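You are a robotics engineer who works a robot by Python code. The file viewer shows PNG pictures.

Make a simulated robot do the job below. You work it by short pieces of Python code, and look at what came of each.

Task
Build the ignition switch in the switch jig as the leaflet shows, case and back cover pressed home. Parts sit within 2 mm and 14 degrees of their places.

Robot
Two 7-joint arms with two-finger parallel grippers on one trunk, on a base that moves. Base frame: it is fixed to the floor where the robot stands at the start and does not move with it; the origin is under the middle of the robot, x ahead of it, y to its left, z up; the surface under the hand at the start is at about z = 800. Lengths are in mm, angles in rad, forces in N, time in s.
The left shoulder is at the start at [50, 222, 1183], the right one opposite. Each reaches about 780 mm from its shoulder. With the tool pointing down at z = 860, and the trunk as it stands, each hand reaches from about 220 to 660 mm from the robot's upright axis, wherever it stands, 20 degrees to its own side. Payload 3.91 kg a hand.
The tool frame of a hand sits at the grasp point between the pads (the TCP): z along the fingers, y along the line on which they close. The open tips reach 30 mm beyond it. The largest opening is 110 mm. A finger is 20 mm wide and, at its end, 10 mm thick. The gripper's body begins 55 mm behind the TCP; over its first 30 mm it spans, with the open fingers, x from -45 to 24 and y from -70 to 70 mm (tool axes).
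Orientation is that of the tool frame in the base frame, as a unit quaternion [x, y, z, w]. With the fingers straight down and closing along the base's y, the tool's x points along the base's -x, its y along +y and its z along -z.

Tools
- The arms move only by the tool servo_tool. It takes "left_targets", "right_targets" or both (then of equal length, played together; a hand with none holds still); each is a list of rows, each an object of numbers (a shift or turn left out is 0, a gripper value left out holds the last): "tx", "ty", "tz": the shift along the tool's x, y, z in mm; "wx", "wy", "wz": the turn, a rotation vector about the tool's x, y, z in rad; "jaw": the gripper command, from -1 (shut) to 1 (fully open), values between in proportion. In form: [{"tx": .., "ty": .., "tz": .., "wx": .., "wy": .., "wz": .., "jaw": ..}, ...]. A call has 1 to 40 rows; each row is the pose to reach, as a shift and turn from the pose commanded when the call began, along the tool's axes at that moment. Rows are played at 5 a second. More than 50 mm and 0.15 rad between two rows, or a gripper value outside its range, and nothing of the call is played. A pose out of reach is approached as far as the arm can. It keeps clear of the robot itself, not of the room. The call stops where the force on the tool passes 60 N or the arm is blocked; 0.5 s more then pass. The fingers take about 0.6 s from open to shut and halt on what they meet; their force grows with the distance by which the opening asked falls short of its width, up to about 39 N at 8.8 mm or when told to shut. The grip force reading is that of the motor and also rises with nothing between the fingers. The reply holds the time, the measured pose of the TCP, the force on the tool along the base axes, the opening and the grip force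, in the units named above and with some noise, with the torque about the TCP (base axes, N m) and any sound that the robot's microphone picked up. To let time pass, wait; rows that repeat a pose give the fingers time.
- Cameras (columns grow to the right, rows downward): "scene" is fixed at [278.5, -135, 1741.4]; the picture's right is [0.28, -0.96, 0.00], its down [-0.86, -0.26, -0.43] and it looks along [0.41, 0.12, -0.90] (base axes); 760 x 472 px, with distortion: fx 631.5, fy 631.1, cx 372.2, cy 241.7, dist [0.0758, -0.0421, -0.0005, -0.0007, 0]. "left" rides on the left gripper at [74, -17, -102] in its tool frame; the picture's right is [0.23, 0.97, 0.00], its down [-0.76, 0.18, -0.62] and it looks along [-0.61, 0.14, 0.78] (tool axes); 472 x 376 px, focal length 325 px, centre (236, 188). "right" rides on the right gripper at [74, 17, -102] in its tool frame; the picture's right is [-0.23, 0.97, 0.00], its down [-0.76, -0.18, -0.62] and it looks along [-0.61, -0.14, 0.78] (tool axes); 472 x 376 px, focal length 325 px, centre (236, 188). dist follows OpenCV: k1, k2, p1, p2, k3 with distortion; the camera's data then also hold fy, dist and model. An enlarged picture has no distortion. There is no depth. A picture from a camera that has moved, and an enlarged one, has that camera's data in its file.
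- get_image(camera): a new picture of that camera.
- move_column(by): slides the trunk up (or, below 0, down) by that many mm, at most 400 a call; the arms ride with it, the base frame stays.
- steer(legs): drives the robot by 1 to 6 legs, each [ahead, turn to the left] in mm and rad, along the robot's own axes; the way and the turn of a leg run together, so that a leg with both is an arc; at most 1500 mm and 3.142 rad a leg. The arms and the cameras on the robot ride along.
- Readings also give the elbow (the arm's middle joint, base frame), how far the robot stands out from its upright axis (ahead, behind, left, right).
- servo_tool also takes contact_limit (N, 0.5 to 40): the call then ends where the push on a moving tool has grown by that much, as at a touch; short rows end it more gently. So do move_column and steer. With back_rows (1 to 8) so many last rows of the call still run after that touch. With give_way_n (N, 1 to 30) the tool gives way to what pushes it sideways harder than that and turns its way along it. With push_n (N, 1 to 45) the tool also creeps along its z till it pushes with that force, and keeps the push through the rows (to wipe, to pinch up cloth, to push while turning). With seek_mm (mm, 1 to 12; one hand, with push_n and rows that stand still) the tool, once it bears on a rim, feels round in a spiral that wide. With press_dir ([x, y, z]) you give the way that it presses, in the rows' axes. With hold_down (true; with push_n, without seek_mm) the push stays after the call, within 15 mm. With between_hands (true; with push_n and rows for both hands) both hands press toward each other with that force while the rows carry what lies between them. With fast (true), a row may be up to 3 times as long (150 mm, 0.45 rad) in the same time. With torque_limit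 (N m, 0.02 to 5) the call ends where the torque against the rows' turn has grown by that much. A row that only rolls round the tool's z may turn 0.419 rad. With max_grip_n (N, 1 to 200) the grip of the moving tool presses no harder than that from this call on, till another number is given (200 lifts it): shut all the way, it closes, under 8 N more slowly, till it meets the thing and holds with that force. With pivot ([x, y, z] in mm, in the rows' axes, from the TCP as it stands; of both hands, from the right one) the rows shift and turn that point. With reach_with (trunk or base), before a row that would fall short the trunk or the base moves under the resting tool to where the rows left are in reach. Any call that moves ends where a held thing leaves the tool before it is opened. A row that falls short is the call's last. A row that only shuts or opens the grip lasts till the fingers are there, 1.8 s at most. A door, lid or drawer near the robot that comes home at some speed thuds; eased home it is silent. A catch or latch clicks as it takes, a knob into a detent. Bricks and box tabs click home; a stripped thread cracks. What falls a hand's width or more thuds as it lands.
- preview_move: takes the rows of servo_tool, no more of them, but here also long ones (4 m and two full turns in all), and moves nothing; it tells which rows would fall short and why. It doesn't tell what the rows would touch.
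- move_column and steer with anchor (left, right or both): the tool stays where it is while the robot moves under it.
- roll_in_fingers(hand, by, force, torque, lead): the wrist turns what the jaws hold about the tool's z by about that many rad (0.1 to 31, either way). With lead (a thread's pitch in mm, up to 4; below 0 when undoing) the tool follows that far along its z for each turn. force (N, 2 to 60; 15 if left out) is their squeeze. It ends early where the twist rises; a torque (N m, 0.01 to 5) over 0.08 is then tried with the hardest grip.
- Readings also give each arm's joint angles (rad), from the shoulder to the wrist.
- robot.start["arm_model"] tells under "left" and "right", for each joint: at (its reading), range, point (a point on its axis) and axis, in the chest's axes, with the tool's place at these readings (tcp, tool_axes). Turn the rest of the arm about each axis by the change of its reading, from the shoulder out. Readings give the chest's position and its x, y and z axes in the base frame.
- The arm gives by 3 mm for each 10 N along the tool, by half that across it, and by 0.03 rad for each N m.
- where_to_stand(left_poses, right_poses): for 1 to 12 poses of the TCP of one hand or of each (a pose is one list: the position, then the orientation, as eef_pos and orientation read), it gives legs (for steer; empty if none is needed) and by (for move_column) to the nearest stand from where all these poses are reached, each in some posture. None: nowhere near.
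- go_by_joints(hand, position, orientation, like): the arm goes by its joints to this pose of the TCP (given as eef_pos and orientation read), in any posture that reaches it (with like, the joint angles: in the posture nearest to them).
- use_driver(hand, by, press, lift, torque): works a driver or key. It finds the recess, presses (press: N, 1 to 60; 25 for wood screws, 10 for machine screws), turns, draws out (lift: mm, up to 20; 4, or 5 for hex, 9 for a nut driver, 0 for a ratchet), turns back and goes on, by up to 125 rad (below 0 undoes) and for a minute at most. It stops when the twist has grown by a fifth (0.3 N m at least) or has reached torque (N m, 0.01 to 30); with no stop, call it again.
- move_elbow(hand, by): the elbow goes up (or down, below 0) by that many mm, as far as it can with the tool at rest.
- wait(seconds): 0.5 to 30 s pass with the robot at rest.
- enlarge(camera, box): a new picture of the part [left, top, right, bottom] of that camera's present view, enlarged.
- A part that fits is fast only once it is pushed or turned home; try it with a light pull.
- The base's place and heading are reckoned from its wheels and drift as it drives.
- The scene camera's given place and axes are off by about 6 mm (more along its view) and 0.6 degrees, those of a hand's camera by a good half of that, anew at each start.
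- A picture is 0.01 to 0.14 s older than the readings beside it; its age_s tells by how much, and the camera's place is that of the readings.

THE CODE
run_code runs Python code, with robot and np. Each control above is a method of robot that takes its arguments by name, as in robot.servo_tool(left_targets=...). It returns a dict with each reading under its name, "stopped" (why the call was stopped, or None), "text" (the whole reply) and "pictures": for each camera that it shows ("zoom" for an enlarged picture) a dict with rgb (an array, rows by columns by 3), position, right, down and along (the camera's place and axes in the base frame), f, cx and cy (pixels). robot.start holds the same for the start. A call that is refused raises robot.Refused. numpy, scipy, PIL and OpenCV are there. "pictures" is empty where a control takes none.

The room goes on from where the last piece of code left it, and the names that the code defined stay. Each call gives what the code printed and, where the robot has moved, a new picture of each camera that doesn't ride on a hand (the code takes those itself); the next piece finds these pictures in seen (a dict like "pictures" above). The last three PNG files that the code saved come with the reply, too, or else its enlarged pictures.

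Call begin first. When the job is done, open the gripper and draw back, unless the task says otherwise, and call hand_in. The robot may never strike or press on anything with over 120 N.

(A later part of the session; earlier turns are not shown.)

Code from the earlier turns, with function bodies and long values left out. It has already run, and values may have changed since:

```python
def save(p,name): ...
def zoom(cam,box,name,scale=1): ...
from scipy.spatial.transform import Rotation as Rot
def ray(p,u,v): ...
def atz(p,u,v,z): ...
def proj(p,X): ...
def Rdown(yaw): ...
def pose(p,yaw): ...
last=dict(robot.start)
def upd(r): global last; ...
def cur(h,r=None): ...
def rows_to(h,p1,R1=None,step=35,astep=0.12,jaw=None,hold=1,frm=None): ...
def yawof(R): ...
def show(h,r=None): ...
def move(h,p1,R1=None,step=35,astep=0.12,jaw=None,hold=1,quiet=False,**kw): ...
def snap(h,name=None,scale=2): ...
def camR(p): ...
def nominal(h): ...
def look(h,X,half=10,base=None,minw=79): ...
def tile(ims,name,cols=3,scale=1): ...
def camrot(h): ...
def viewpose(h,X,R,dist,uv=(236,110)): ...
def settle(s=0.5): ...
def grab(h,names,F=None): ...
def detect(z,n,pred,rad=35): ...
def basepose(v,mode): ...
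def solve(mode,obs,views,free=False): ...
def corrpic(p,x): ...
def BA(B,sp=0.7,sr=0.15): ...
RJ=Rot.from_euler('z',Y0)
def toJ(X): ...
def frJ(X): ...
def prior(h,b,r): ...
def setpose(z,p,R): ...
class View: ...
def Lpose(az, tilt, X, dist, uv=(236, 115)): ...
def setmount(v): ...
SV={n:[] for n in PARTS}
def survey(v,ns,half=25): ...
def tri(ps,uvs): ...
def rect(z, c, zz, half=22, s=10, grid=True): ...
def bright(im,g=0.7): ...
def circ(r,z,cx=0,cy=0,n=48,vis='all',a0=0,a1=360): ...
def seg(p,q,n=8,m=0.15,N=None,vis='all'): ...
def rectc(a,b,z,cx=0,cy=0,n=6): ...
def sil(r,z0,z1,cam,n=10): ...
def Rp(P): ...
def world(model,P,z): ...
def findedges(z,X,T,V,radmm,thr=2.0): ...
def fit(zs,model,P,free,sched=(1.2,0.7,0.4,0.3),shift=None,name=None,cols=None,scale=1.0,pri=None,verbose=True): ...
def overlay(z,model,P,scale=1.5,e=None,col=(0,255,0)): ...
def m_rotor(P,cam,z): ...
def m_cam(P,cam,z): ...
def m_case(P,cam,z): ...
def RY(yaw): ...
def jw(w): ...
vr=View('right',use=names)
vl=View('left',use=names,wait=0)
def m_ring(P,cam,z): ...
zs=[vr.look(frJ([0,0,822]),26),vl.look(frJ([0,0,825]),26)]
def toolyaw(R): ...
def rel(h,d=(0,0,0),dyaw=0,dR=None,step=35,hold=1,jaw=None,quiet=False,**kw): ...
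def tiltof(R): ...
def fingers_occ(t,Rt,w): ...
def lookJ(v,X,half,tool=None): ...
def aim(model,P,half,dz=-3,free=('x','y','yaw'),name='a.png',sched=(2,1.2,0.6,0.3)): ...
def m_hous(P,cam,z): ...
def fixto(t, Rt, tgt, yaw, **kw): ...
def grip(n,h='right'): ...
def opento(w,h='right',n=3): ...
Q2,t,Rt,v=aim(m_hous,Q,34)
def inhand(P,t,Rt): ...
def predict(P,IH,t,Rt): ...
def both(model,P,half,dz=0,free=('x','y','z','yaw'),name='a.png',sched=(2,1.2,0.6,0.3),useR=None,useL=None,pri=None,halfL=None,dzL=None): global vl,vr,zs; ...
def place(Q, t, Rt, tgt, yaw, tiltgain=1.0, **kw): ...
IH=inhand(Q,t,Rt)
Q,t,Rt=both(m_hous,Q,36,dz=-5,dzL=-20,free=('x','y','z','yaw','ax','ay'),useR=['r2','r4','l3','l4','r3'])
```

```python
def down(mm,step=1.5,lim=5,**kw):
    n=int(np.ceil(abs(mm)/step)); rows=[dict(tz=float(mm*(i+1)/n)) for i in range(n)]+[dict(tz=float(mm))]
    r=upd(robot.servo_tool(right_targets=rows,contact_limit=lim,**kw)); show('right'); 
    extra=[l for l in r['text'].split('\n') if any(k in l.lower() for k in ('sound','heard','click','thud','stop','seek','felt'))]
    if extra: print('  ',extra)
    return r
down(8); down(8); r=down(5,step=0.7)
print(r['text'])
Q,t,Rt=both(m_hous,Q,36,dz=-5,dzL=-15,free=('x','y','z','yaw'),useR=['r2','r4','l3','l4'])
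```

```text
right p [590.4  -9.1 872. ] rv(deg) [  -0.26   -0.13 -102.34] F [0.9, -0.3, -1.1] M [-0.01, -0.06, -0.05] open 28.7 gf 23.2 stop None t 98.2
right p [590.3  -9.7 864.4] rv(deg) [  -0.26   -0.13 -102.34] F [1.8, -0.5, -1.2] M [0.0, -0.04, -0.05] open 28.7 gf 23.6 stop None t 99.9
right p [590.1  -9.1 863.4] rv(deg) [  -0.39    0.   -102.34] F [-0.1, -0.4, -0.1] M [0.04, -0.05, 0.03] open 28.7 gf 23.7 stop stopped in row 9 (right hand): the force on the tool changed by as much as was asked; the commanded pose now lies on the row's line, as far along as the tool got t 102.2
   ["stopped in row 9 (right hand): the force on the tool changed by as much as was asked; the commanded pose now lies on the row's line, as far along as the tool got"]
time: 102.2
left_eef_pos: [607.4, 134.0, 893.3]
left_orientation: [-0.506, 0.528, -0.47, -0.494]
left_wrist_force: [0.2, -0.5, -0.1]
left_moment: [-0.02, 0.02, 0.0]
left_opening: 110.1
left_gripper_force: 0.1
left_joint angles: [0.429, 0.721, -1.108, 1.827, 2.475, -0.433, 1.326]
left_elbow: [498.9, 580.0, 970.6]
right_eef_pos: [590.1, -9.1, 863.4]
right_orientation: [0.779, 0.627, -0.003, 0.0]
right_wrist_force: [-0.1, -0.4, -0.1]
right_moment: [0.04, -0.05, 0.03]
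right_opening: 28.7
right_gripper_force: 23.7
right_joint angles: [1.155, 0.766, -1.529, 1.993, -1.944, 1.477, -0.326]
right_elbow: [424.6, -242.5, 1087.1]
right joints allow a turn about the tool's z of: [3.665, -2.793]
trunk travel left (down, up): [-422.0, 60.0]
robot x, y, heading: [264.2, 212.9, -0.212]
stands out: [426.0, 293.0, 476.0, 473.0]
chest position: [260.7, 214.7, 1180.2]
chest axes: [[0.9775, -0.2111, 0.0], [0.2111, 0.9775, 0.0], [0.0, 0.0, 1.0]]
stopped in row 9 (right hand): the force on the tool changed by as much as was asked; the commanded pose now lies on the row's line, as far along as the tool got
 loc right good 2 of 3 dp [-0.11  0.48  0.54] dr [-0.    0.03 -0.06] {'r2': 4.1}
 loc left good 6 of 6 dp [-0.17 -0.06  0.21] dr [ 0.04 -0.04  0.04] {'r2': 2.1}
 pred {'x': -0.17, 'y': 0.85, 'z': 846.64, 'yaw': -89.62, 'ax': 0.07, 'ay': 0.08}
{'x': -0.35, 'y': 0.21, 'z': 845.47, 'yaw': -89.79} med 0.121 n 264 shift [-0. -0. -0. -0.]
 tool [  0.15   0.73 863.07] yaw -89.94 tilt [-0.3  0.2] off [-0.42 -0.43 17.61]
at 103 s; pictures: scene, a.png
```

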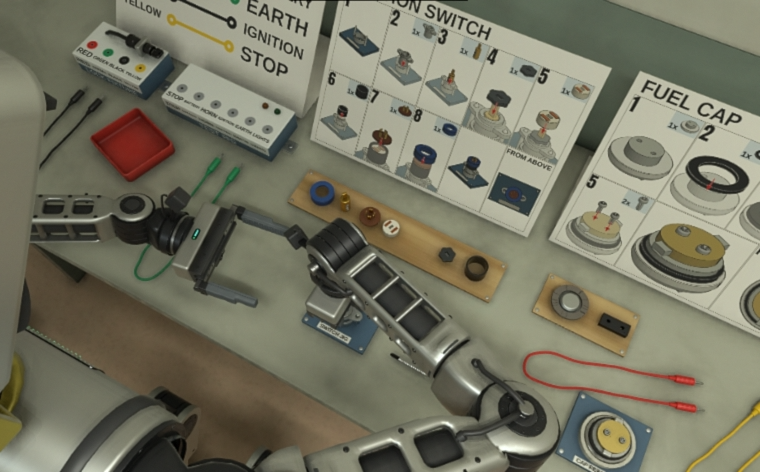

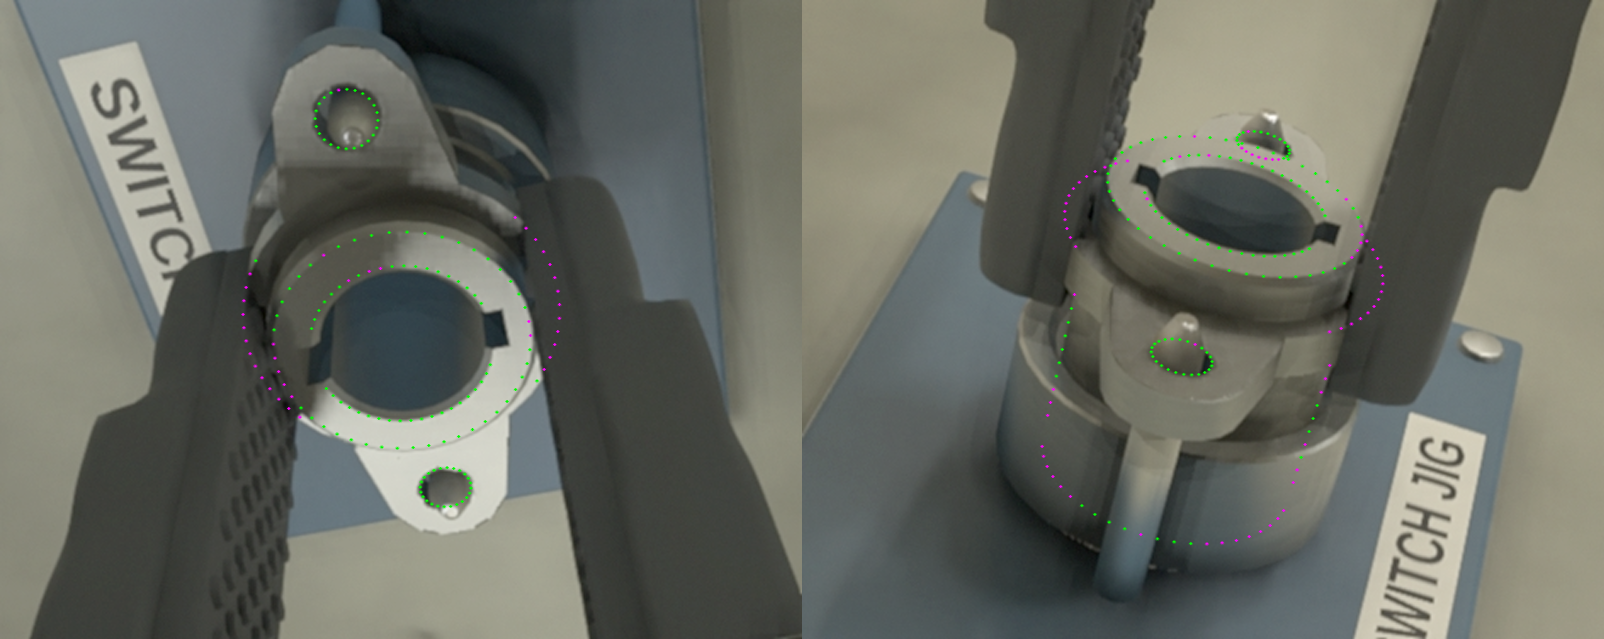

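```python
opento(46)
rel('right',(0,0,30),step=15)
move('right',frJ([-15,0,925]),RY(-20))
vr=View('right'); vl=View('left',wait=0)
def m_hous2(P,cam,z):
    return [circ(14.2,0.7,vis='all'),circ(10.2,0.7,a0=20+90,a1=160+90,n=20),circ(10.2,0.7,a0=200+90,a1=340+90,n=20),
            circ(P['rf'],P['zf'],n=14,a0=50,a1=130),circ(P['rf'],P['zf'],n=14,a0=230,a1=310)]+[seg((s*P['kw']/2,q*10,0.7),(s*P['kw']/2,q*P['kr'],0.7),4) for s in (1,-1) for q in (1,-1)]+[seg((-P['kw']/2,q*P['kr'],0.7),(P['kw']/2,q*P['kr'],0.7),6) for q in (1,-1)]
zs=[lookJ(vr,[0,0,843],24),lookJ(vl,[0,0,840],24)]
HJ=fit(zs,m_hous2,dict(Q,ax=0,ay=0,kw=4.6,kr=11.7),['x','y','z','yaw','kw','kr'],sched=(0.7,0.4,0.3),name='a.png',scale=1.7)
```

```text
right p [590.1  -9.1 863.3] rv(deg) [  -0.39    0.   -102.34] F [-0.8, -0.6, -0.5] M [-0.01, -0.02, 0.01] open 45.8 gf 0.0 stop None t 104.0
right p [589.6  -9.6 892.1] rv(deg) [  -0.26   -0.13 -102.34] F [0.0, -0.3, 0.2] M [0.03, 0.02, -0.02] open 45.8 gf 0.0 stop None t 104.9
right p [576.8  -6.5 926.6] rv(deg) [  0.23  -0.12 -32.77] F [0.3, 0.0, 0.7] M [0.05, 0.02, 0.02] open 45.8 gf 0.0 stop None t 107.4
 loc right good 7 of 7 dp [ 0.09 -0.45 -0.61] dr [-0.05  0.01 -0.08] {}
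 loc left good 6 of 6 dp [-0.17  0.06  0.05] dr [-0.01 -0.05  0.04] {}
{'x': -0.41, 'y': 0.48, 'z': 845.63, 'yaw': -89.8, 'kw': 4.78, 'kr': 11.5} med 0.04 n 286 shift [-0.  0. -0.  0.]
at 108 s; pictures: scene, a.png
```

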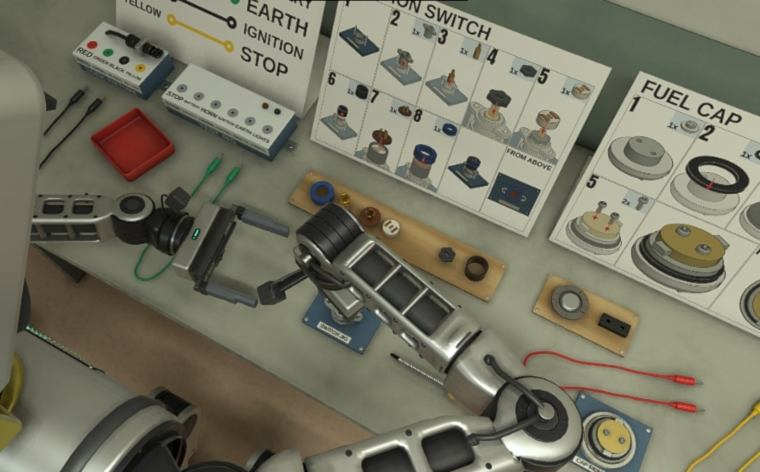

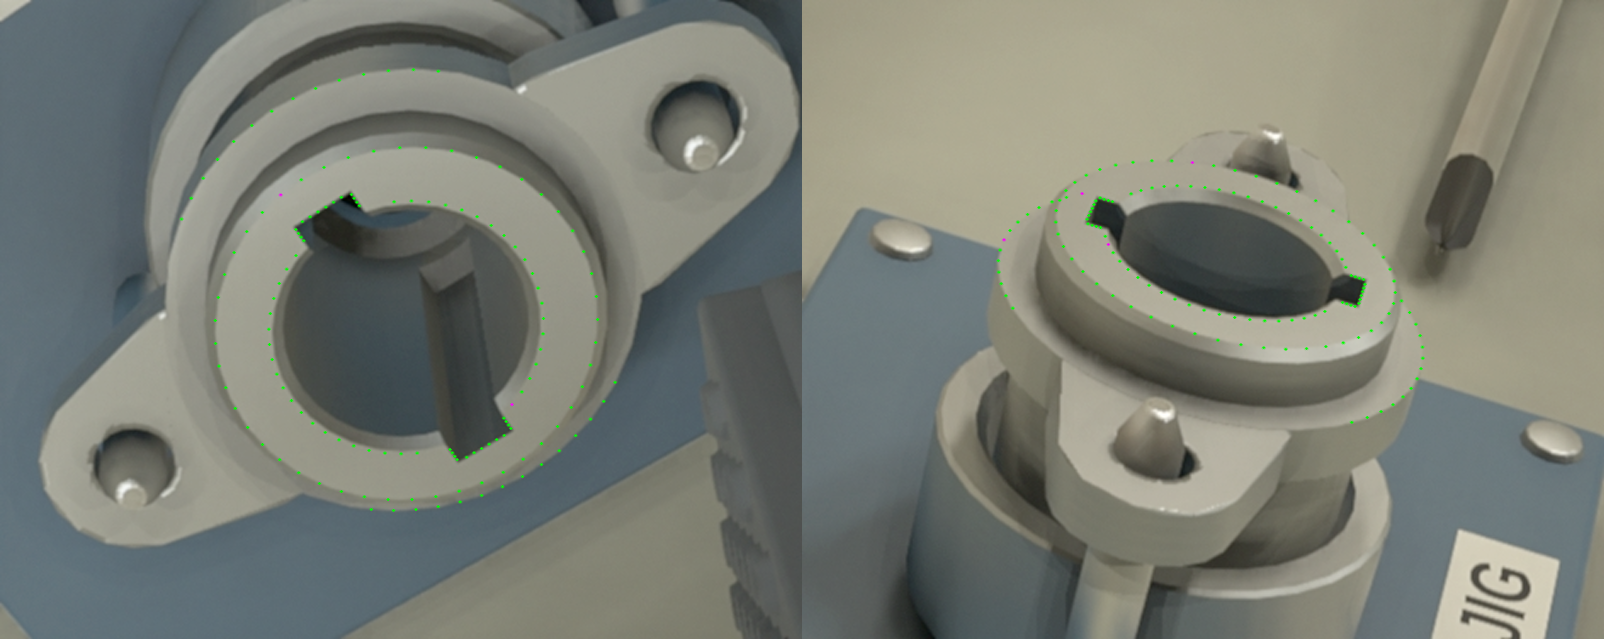

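```python
def m_plug(P,cam,z):
    # origin: shoulder centre
    a,b,h=P['a']/2,P['b']/2,P['h']; out=[circ(P['r'],-0.4,vis='far')]
    if not P.get('nobot'): out+=[circ(P['r'],P['zb'],vis='near')]
    out+=sil(P['r'],P['zb']+1,P['zb']+8,cam,5)+sil(P['r'],-6,-1,cam,4)
    cs=[(-a,-b),(a,-b),(a,b),(-a,b)]; Ns=[(0,-1,0),(1,0,0),(0,1,0),(-1,0,0)]
    for i in range(4):
        out.append(seg(cs[i]+(h-0.2,),cs[(i+1)%4]+(h-0.2,),6,0.2,Ns[i],'far'))
        out.append(seg(cs[i]+(0,),cs[(i+1)%4]+(0,),6,0.2,Ns[i],'near'))
    # silhouette edges of the tang
    ang=[np.arctan2(np.cross(-cam[:2],np.array(c)-cam[:2]),(-cam[:2])@(np.array(c)-cam[:2])) for c in cs]
    for i in (int(np.argmin(ang)),int(np.argmax(ang))):
        c=np.array(cs[i])-0.12*np.sign(cs[i]); out.append(seg((c[0],c[1],0),(c[0],c[1],h),8,0.1))
    return out
move('right',frJ([100,50,950]),RY(-40),jaw=jw(24))
move('right',frJ([150,105,915]),RY(-40))
v=View('right',loc=False); z1=lookJ(v,[169,95.7,833],30)
move('right',frJ([185,80,915]),RY(-110))
v=View('right',loc=False); z2=lookJ(v,[169,95.7,833],30)
PL=dict(x=168.8,y=95.7,z=840.7,yaw=-40,r=8.6,zb=-34,a=8,b=4,h=14.5)
PL=fit(SV['plug']+[z1,z2],m_plug,PL,['x','y','z','yaw','r','zb','a','b','h'],shift=[.2,.7,.7,.7],name='a.png',scale=1.6)
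```

```text
right p [697.8  17.1 951.2] rv(deg) [  0.     0.12 -52.1 ] F [0.8, 0.1, 0.6] M [0.01, -0.01, -0.02] open 23.3 gf 0.0 stop None t 109.3
right p [758.8  61.8 911.5] rv(deg) [  0.12   0.12 -52.62] F [0.8, -1.0, 0.4] M [-0.02, 0.0, 0.02] open 23.3 gf 0.0 stop None t 110.5
right p [789.9  27.5 915.3] rv(deg) [   0.14    0.   -122.77] F [-0.2, -0.6, -0.2] M [-0.02, 0.02, -0.02] open 23.3 gf 0.1 stop None t 113.6
{'x': 170.66, 'y': 96.06, 'z': 838.72, 'yaw': -38.32, 'r': 8.58, 'zb': -33.68, 'a': 7.83, 'b': 3.64, 'h': 16.14} med 0.078 n 380 shift [ 0.01  0.03  0.81  0.98  0.13 -0.18  0.42 -0.11]
at 114 s; pictures: scene, a.png
```

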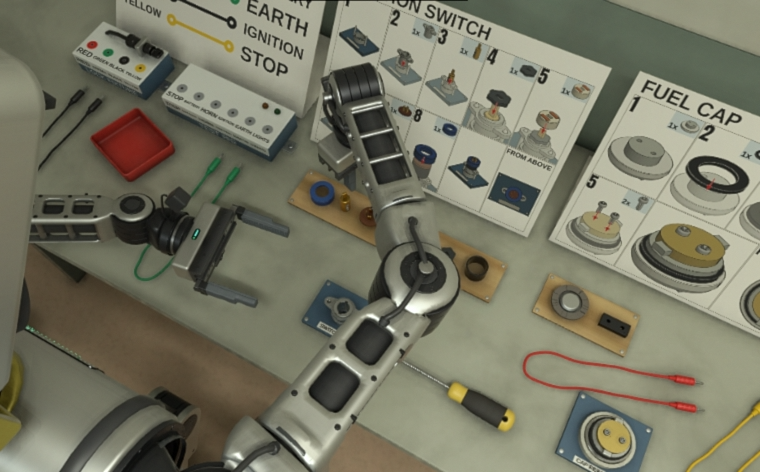

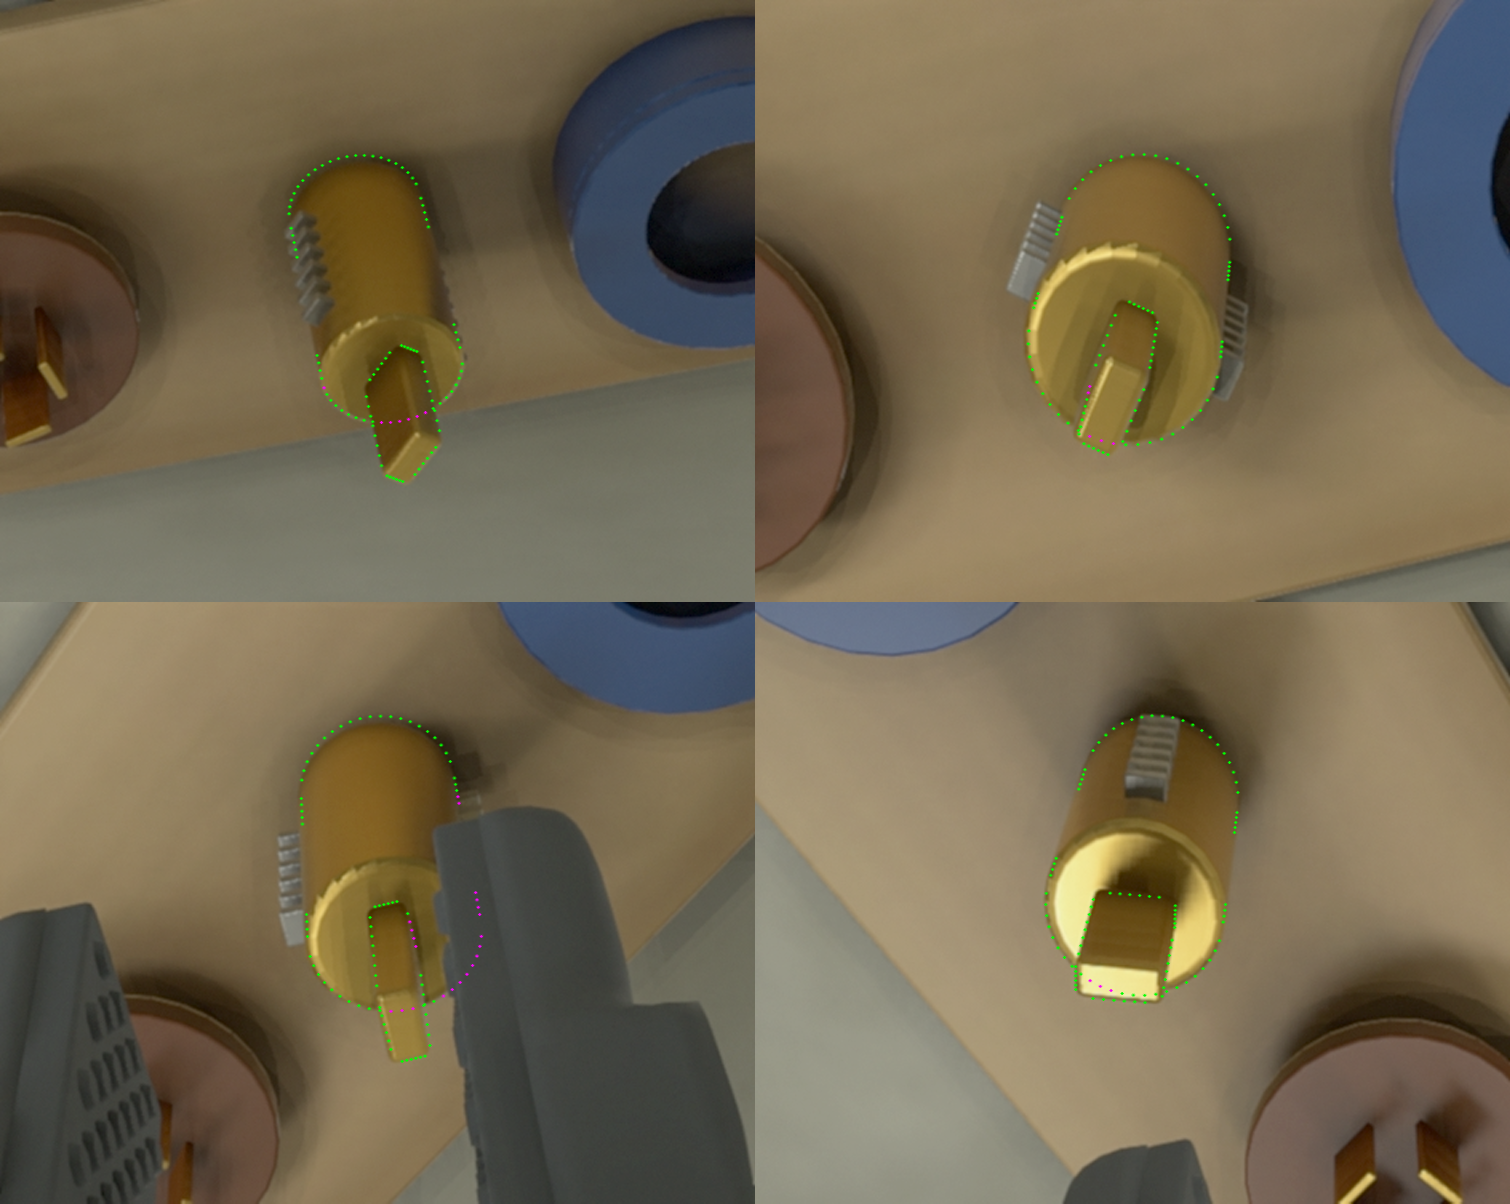

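```python
PL.update(zb=-32,z=838.7)
move('right',frJ([PL['x'],PL['y'],895]),RY(PL['yaw']),jaw=jw(30))
Q,t,Rt,v=aim(m_plug,PL,24,dz=-2,name='b.png')
fixto(t,Rt,[Q['x'],Q['y'],870.4],Q['yaw'],contact_limit=4)
Q,t,Rt,v=aim(m_plug,Q,24,dz=-2)
```

```text
right p [776.6  48.1 894.3] rv(deg) [  0.     0.   -50.82] F [-0.2, -0.2, -0.9] M [0.03, 0.01, -0.02] open 29.5 gf 0.1 stop None t 116.7
{'x': 170.55, 'y': 96.51, 'yaw': -38.2} med 0.121 n 100 shift [-0. -0.]
 tool [169.62  96.14 895.36] yaw -38.48 tilt [-0.    0.04]  part-tool [0.93 0.38]
right p [778.3  46.2 868.5] rv(deg) [  0.     0.   -50.41] F [1.1, -0.7, -0.7] M [0.04, -0.01, 0.01] open 29.5 gf 0.0 stop None t 118.7
{'x': 170.72, 'y': 96.43, 'yaw': -37.5} med 0.096 n 102 shift [-0. -0.]
 tool [170.81  95.92 868.84] yaw -37.95 tilt [0.01 0.1 ]  part-tool [-0.09  0.5 ]
at 119 s; pictures: scene, b.png, a.png
```

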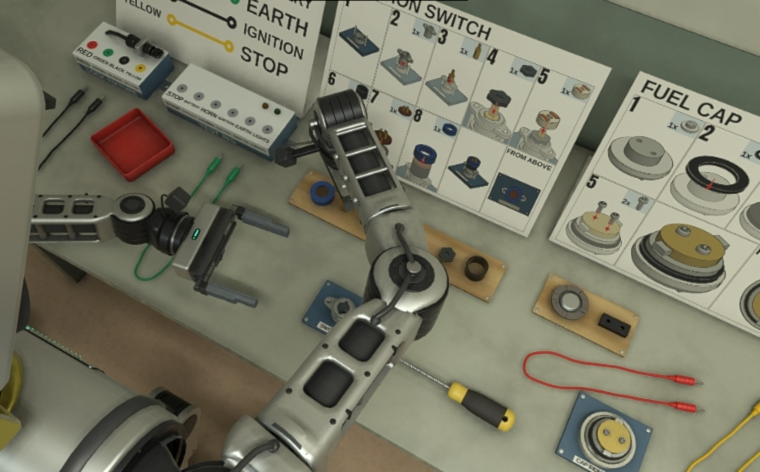

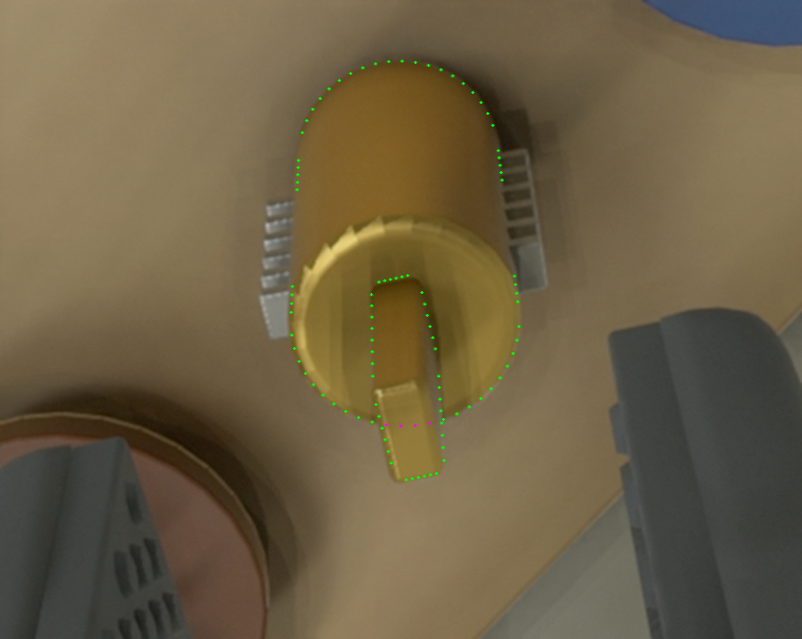

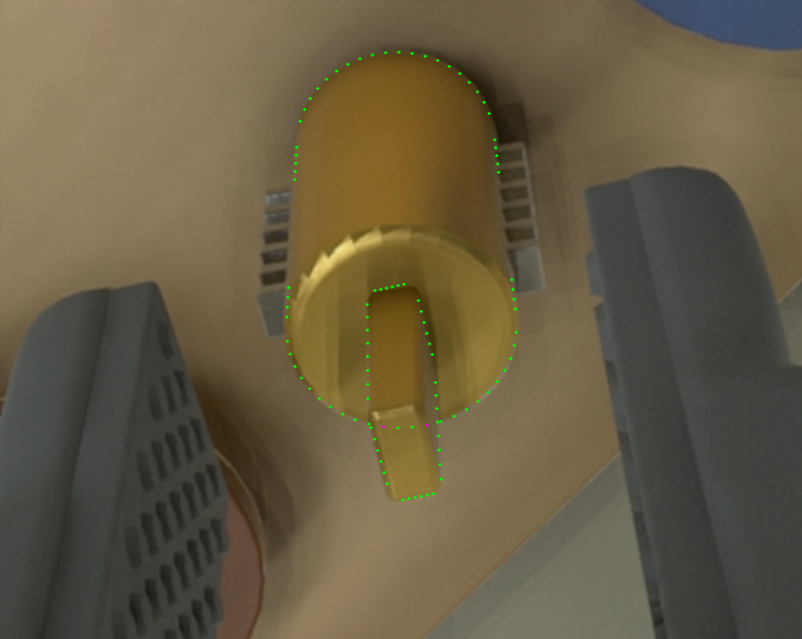

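```python
rel('right',(0,0.4,2))
Q,t,Rt,v=aim(m_plug,Q,24,dz=-2,name='b.png')
upd(robot.servo_tool(right_targets=[dict(jaw=jw(w)) for w in (22,16,12,9,9)])); show('right')
grip(25)
Q2,t,Rt,v=aim(m_plug,Q,24,dz=-2)
IH=inhand(Q2,t,Rt); print(IH['off'])
```

```text
right p [778.2  46.3 871.9] rv(deg) [  0.     0.   -50.41] F [0.0, -0.4, -0.5] M [0.02, 0.02, 0.01] open 29.5 gf 0.1 stop None t 119.8
{'x': 170.77, 'y': 95.94, 'yaw': -38.14} med 0.12 n 101 shift [-0. -0.]
 tool [170.66  95.55 871.8 ] yaw -37.91 tilt [-0.01  0.05]  part-tool [0.11 0.38]
right p [778.1  46.2 871.7] rv(deg) [  0.     0.   -50.41] F [0.2, 0.2, 0.4] M [-0.06, 0.01, -0.02] open 9.9 gf 0.0 stop None t 122.5
right p [778.1  46.2 871.6] rv(deg) [  0.     0.   -50.41] F [1.2, -0.5, -0.5] M [0.0, -0.04, 0.0] open 3.2 gf 24.0 stop None t 123.5
right p [778.1  46.2 871.6] rv(deg) [  0.     0.   -50.41] F [0.0, -0.1, 0.4] M [-0.02, -0.02, -0.01] open 3.2 gf 23.6 stop None t 124.1
{'x': 170.26, 'y': 95.2, 'yaw': -34.58} med 0.069 n 35 shift [-0. -0.]
 tool [170.6   95.49 871.64] yaw -37.92 tilt [-0.    0.06]  part-tool [-0.33 -0.29]
[ 0.06 -0.41 32.94]
at 125 s; pictures: scene, b.png, a.png
```

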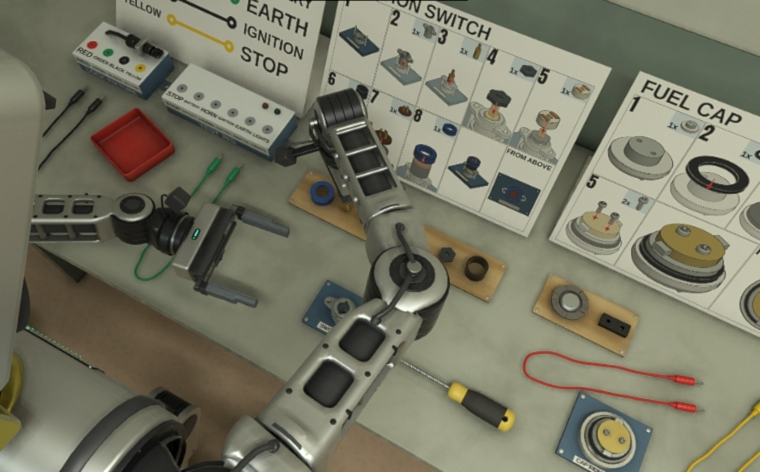

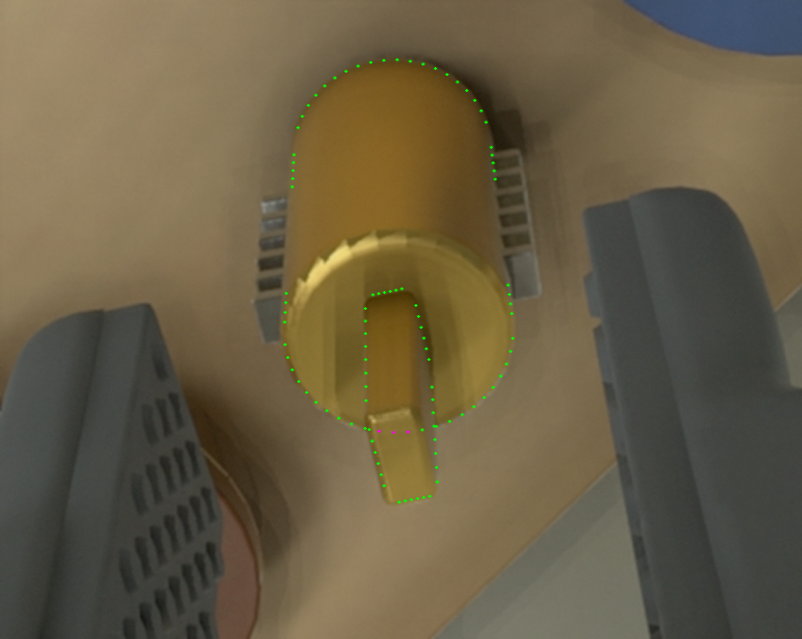

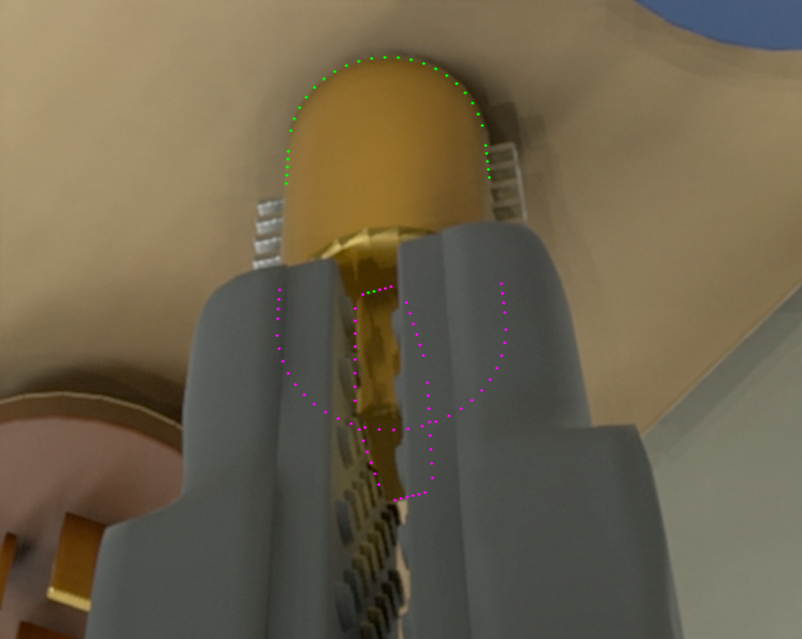

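```python
Q2['yaw']=toolyaw(Rt); IH=inhand(Q2,t,Rt)
rel('right',(0,0,15),step=8); rel('right',(0,0,55))
move('right',frJ([90,10,940]),RY(-65),step=25)
move('right',frJ([0,0,935]),RY(-90),step=25)
move('right',frJ([0,0,919]),RY(-90),step=10)
def m_plugh(P,cam,z):
    out=[circ(P['r'],P['zb']+0.3,vis='near'),circ(P['r'],-0.5,vis='near')] if z['h']=='left' else [circ(P['r'],P['zb']+0.3,vis='near')]
    return out+sil(P['r'],P['zb']+1,P['zb']+7,cam,6)+sil(P['r'],-5,-1,cam,4)
Q,t,Rt=both(m_plugh,Q2,28,dz=-22,dzL=-20,free=('x','y','z','ax','ay'))
```

```text
right p [777.3  46.6 887.3] rv(deg) [  0.     0.   -50.41] F [0.6, -0.3, -0.7] M [0.0, -0.03, 0.0] open 3.2 gf 24.2 stop None t 125.5
right p [775.8  46.8 942.4] rv(deg) [  0.     0.12 -50.41] F [0.0, 0.9, -0.5] M [-0.03, -0.02, -0.03] open 3.2 gf 23.7 stop None t 126.3
right p [681.5 -17.9 939.2] rv(deg) [  0.    -0.12 -77.82] F [0.6, -0.1, 0.0] M [-0.03, 0.0, -0.01] open 3.2 gf 24.0 stop None t 128.0
right p [590.9 -10.7 935.4] rv(deg) [   0.     -0.13 -102.59] F [0.0, 0.2, -0.9] M [-0.02, 0.0, -0.02] open 3.2 gf 24.2 stop None t 129.2
right p [591.9  -9.2 919. ] rv(deg) [   0.     -0.13 -102.5 ] F [0.0, 0.5, -0.7] M [0.01, 0.01, -0.01] open 3.2 gf 24.1 stop None t 130.1
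 loc right good 6 of 6 dp [-0.97  0.   -0.61] dr [ 0.04 -0.01 -0.01] {}
 loc left good 6 of 6 dp [-0.13  0.07  0.15] dr [ 0.01 -0.03  0.02] {}
 pred {'x': -0.34, 'y': 0.19, 'z': 885.94, 'yaw': -89.99, 'ax': -0.13, 'ay': -0.13}
{'x': -0.1, 'y': 0.15, 'z': 886.11, 'ax': 0.84, 'ay': 0.01} med 0.055 n 95 shift [ 0. -0.  0. -0.]
 tool [  0.02   0.18 918.89] yaw -89.99 tilt [-0.09 -0.08] off [ 0.02 -0.18 32.78]
at 131 s; pictures: scene, a.png
```

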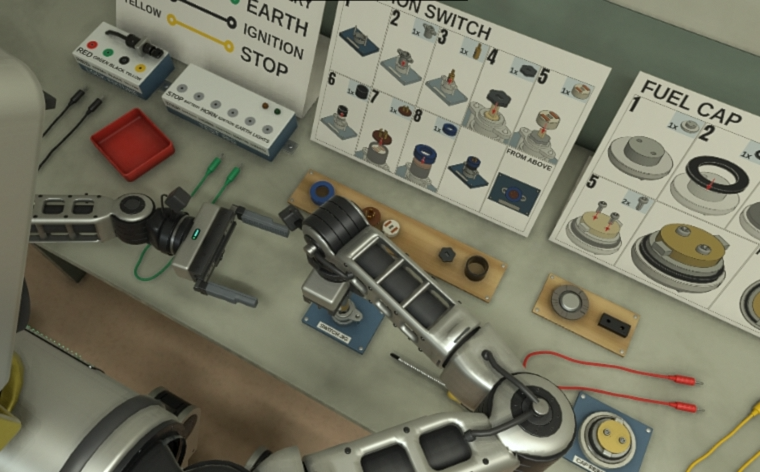

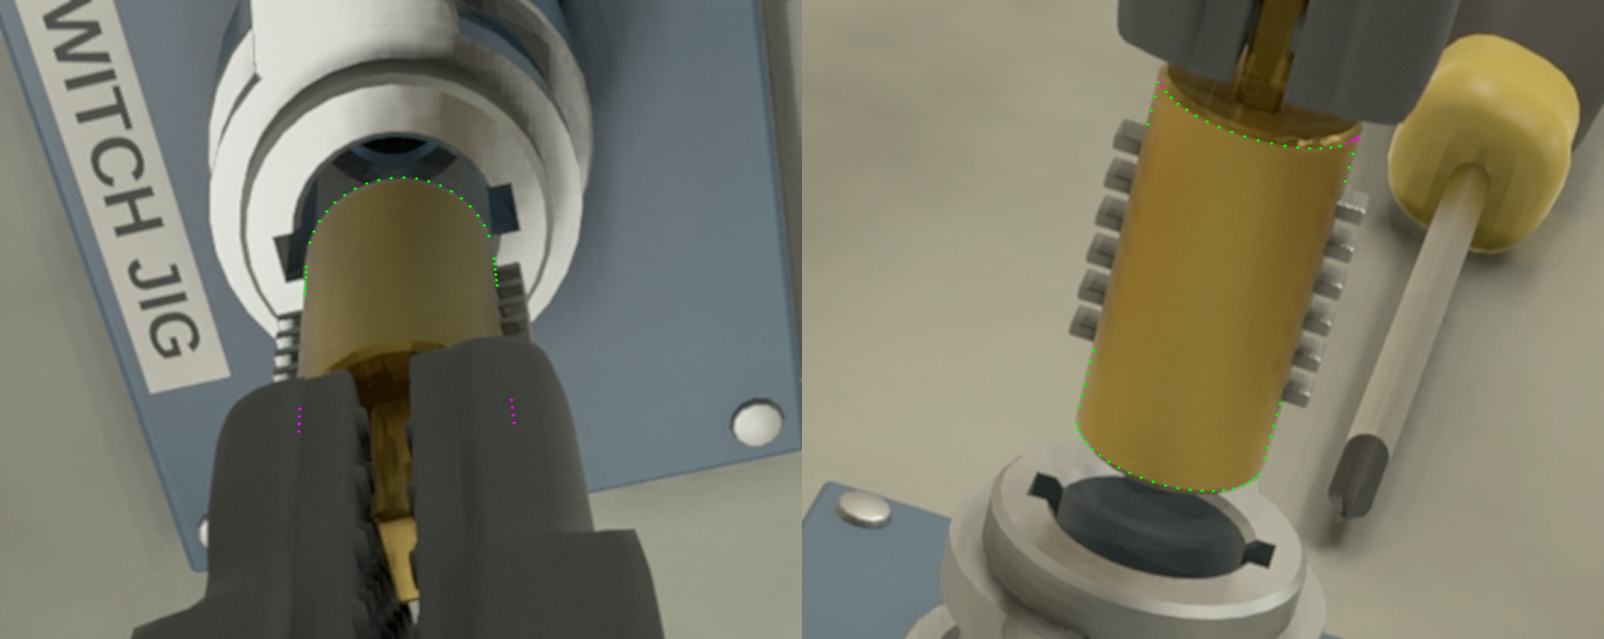

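```python
IH=inhand(Q,t,Rt)
place(Q,t,Rt,[HJ['x'],HJ['y']-0.15,880.3],-89.8,tiltgain=0.4,contact_limit=4)
Q,t,Rt=both(m_plugh,Q,28,dz=-22,dzL=-20,free=('x','y','z','ax','ay'),name='b.png')
bot=np.array([Q['x'],Q['y'],Q['z']])+Rp(Q).apply([0,0,-32]); print('bottom',bot)
if np.hypot(bot[0]-HJ['x'],bot[1]-HJ['y'])<0.6:
    for mm in (6,8,10):
        r=down(mm,lim=4)
        if r['stopped']: break
    vl=View('left'); tile([bright(lookJ(vl,[0,0,850],26)['rgb'])],'a.png',1,1.7)
```

```text
step [-0.31  0.38 -5.81] [-0.34 -0.01  0.19]
right p [590.2  -9.4 912.4] rv(deg) [   0.     -0.26 -102.02] F [0.0, 0.3, 0.2] M [0.03, -0.05, 0.02] open 3.2 gf 24.2 stop None t 131.3
 loc right good 6 of 6 dp [-0.06  0.46  0.59] dr [ 0.    0.01 -0.05] {'l2': 2.7}
 loc left good 6 of 6 dp [-0.02  0.13  0.14] dr [ 0.01 -0.02  0.01] {}
 pred {'x': -0.6, 'y': 0.8, 'z': 880.57, 'yaw': -89.49, 'ax': 0.78, 'ay': -0.06}
{'x': -0.55, 'y': 3.11, 'z': 881.71, 'ax': 0.08, 'ay': 0.07} med 0.049 n 89 shift [-0.  0. -0. -0.]
 tool [ -0.52   0.87 913.35] yaw -89.49 tilt [-0.15 -0.17] off [ 2.32 -0.1  31.63]
bottom [ -0.59   3.15 849.71]
at 132 s; pictures: scene, b.png
```

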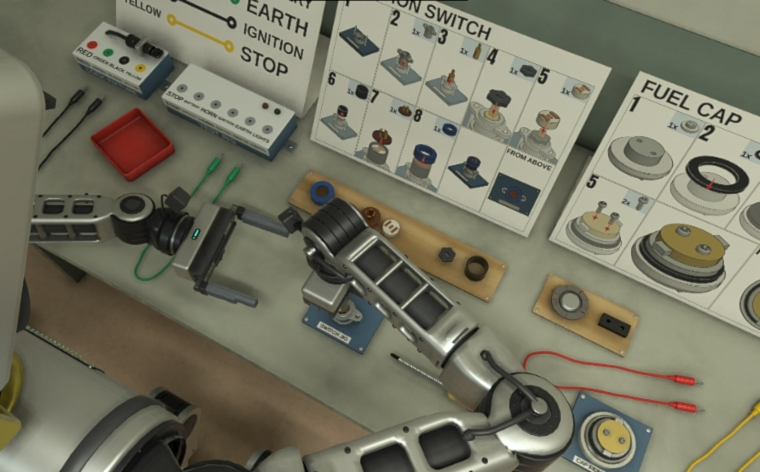

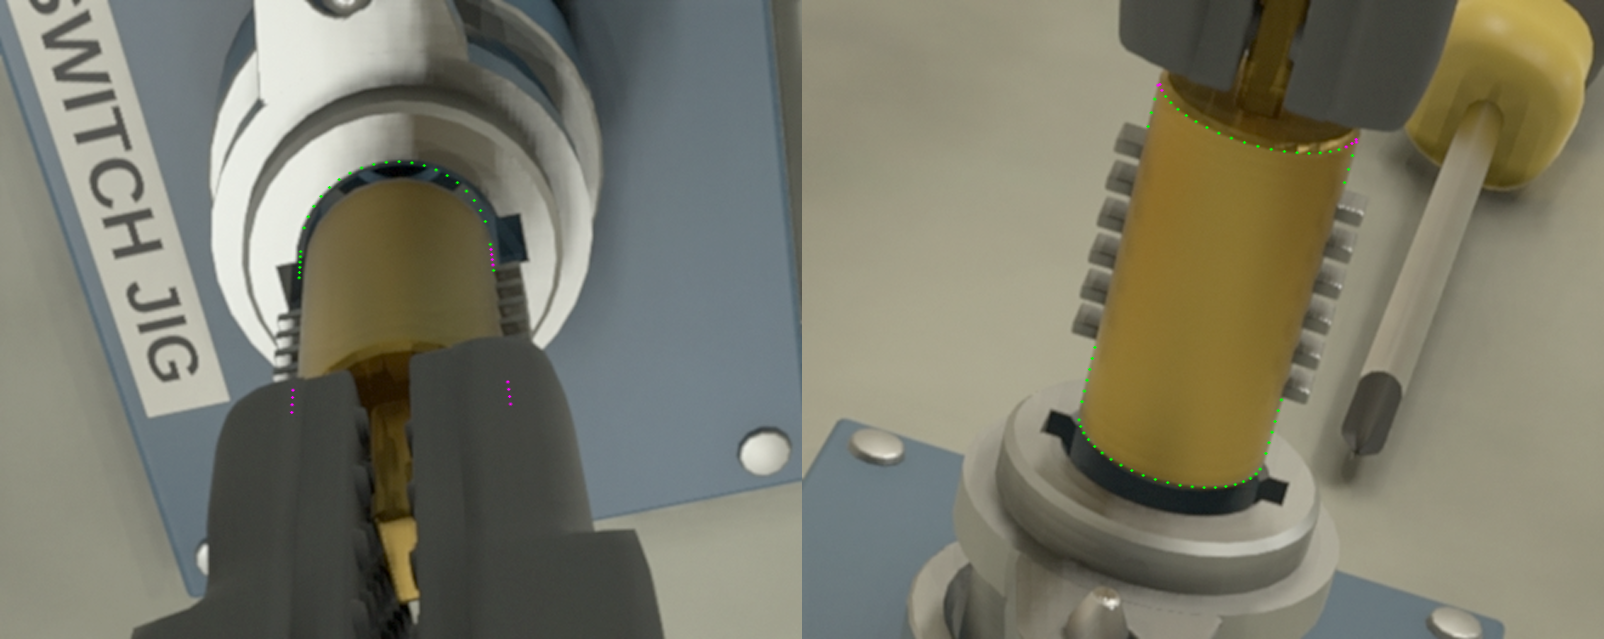

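```python
Q=predict(Q,IH,t,Rt)
Q=fit(zs,m_plugh,Q,['x','y','z','ay'],sched=(0.4,0.3,0.2),name='b.png',scale=1.7)
bot=np.array([Q['x'],Q['y'],Q['z']])+Rp(Q).apply([0,0,-32]); print('bottom',bot)
```

```text
{'x': -0.57, 'y': 0.84, 'z': 880.64, 'ay': 0.0} med 0.04 n 93 shift [ 0. -0.  0. -0.]
bottom [ -0.57   1.28 848.65]
at 132 s; pictures: b.png
```

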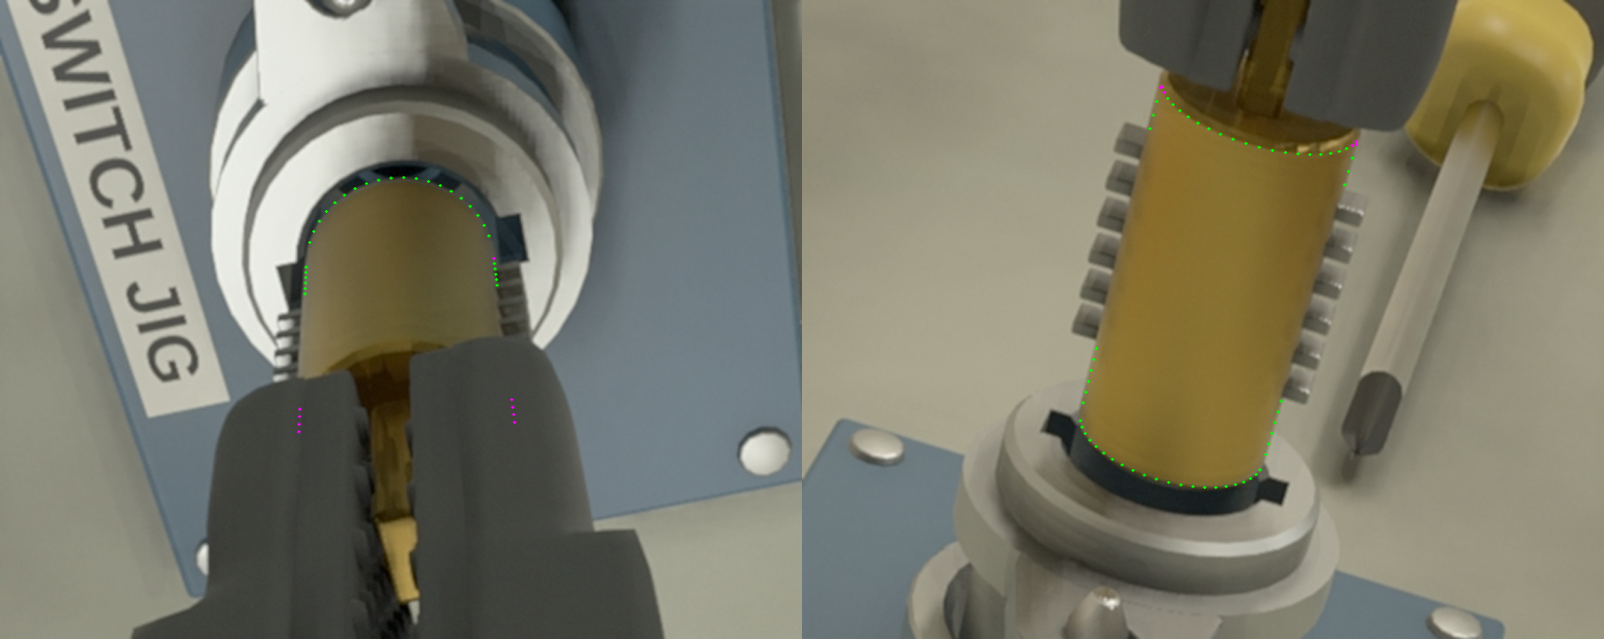

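```python
def now(P,use=None):
    global vr
    vr=View('right',use=use); tb,Rt=vr.tcp(); t=toJ(tb); Q=predict(P,IH,t,Rt)
    print(' now',{k:round(float(Q[k]),2) for k in ('x','y','z','yaw','ax','ay')}); return Q,t,Rt
rel('right',(0.15,-0.85,-0.8))
Q,t,Rt=now(Q)
bot=np.array([Q['x'],Q['y'],Q['z']])+Rp(Q).apply([0,0,-32]); print('bottom',bot)
if np.hypot(bot[0]-HJ['x'],bot[1]-HJ['y'])<0.6:
    for mm in (6,8,10):
        r=down(mm,lim=4)
        if r['stopped']: break
    Q,t,Rt=now(Q)
vl=View('left'); tile([bright(lookJ(vl,[0,0,850],26)['rgb'])],'a.png',1,1.7)
```

```text
right p [589.3 -10.4 911.7] rv(deg) [   0.     -0.26 -101.93] F [0.8, 0.3, -0.8] M [0.01, 0.0, -0.04] open 3.2 gf 24.5 stop None t 132.4
 loc right good 6 of 6 dp [-0.3  0.5 -0.2] dr [ 0.04  0.07 -0.02] {}
 now {'x': -1.0, 'y': -0.57, 'z': 879.4, 'yaw': -89.49, 'ax': 0.77, 'ay': -0.07}
bottom [ -0.96  -0.14 847.4 ]
 loc left good 6 of 6 dp [0.03 0.18 0.02] dr [-0.02 -0.03 -0.02] {}
at 134 s; pictures: scene, a.png
```

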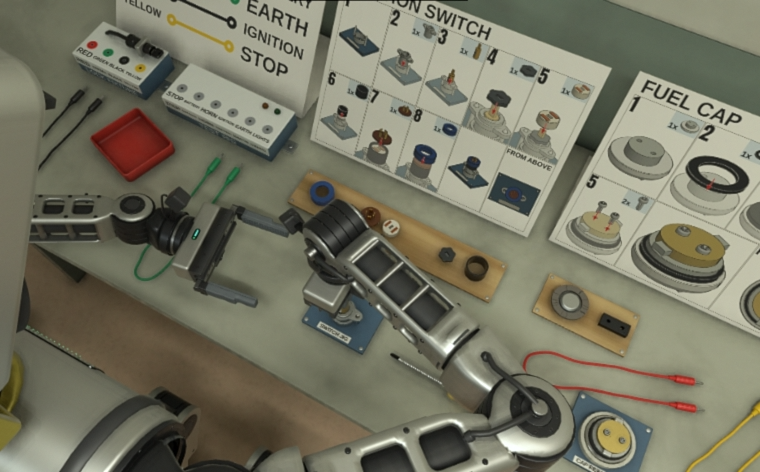

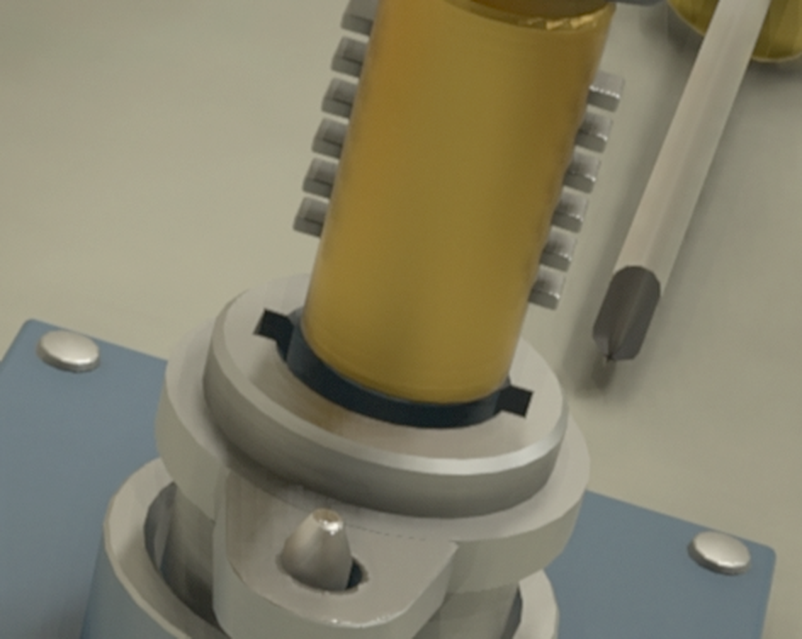

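```python
rel('right',(0.4,0.5,-4),step=1,contact_limit=4)
Q,t,Rt=now(Q)
if not last['stopped']:
    for mm in (5,6,10):
        r=down(mm,lim=4)
        if r['stopped']: break
    Q,t,Rt=now(Q)
vl=View('left'); tile([bright(lookJ(vl,[0,0,850],26)['rgb'])],'a.png',1,1.7)
```

```text
right p [590.1  -9.1 907.9] rv(deg) [   0.     -0.26 -101.93] F [-0.2, 0.7, -1.1] M [0.02, 0.02, 0.0] open 3.2 gf 24.5 stop None t 135.0
 loc right good 5 of 7 dp [0.03 0.39 0.12] dr [-0.    0.    0.03] {'r1': 40.5, 'l2': 3.1}
 now {'x': -0.01, 'y': 0.03, 'z': 875.43, 'yaw': -89.49, 'ax': 0.78, 'ay': -0.03}
right p [589.7 -10.7 902.9] rv(deg) [   0.13   -0.13 -101.93] F [-0.2, 0.9, -0.2] M [0.0, 0.0, -0.04] open 3.2 gf 24.1 stop None t 136.8
right p [590.6 -10.7 897.5] rv(deg) [   0.     -0.26 -101.93] F [0.1, 0.4, -0.4] M [0.05, 0.0, 0.0] open 3.2 gf 24.0 stop None t 138.0
right p [591.  -10.1 888.4] rv(deg) [   0.     -0.26 -101.93] F [-0.1, 0.4, -0.8] M [-0.03, -0.03, 0.01] open 3.2 gf 24.3 stop None t 139.8
 loc right good 5 of 6 dp [ 0.06 -0.11 -0.08] dr [-0.01  0.04 -0.01] {'l2': 4.9}
 now {'x': 0.09, 'y': 0.04, 'z': 855.17, 'yaw': -89.49, 'ax': 0.81, 'ay': -0.03}
 loc left good 6 of 6 dp [0.03 0.18 0.02] dr [-0.02 -0.04 -0.02] {}
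at 141 s; pictures: scene, a.png
```

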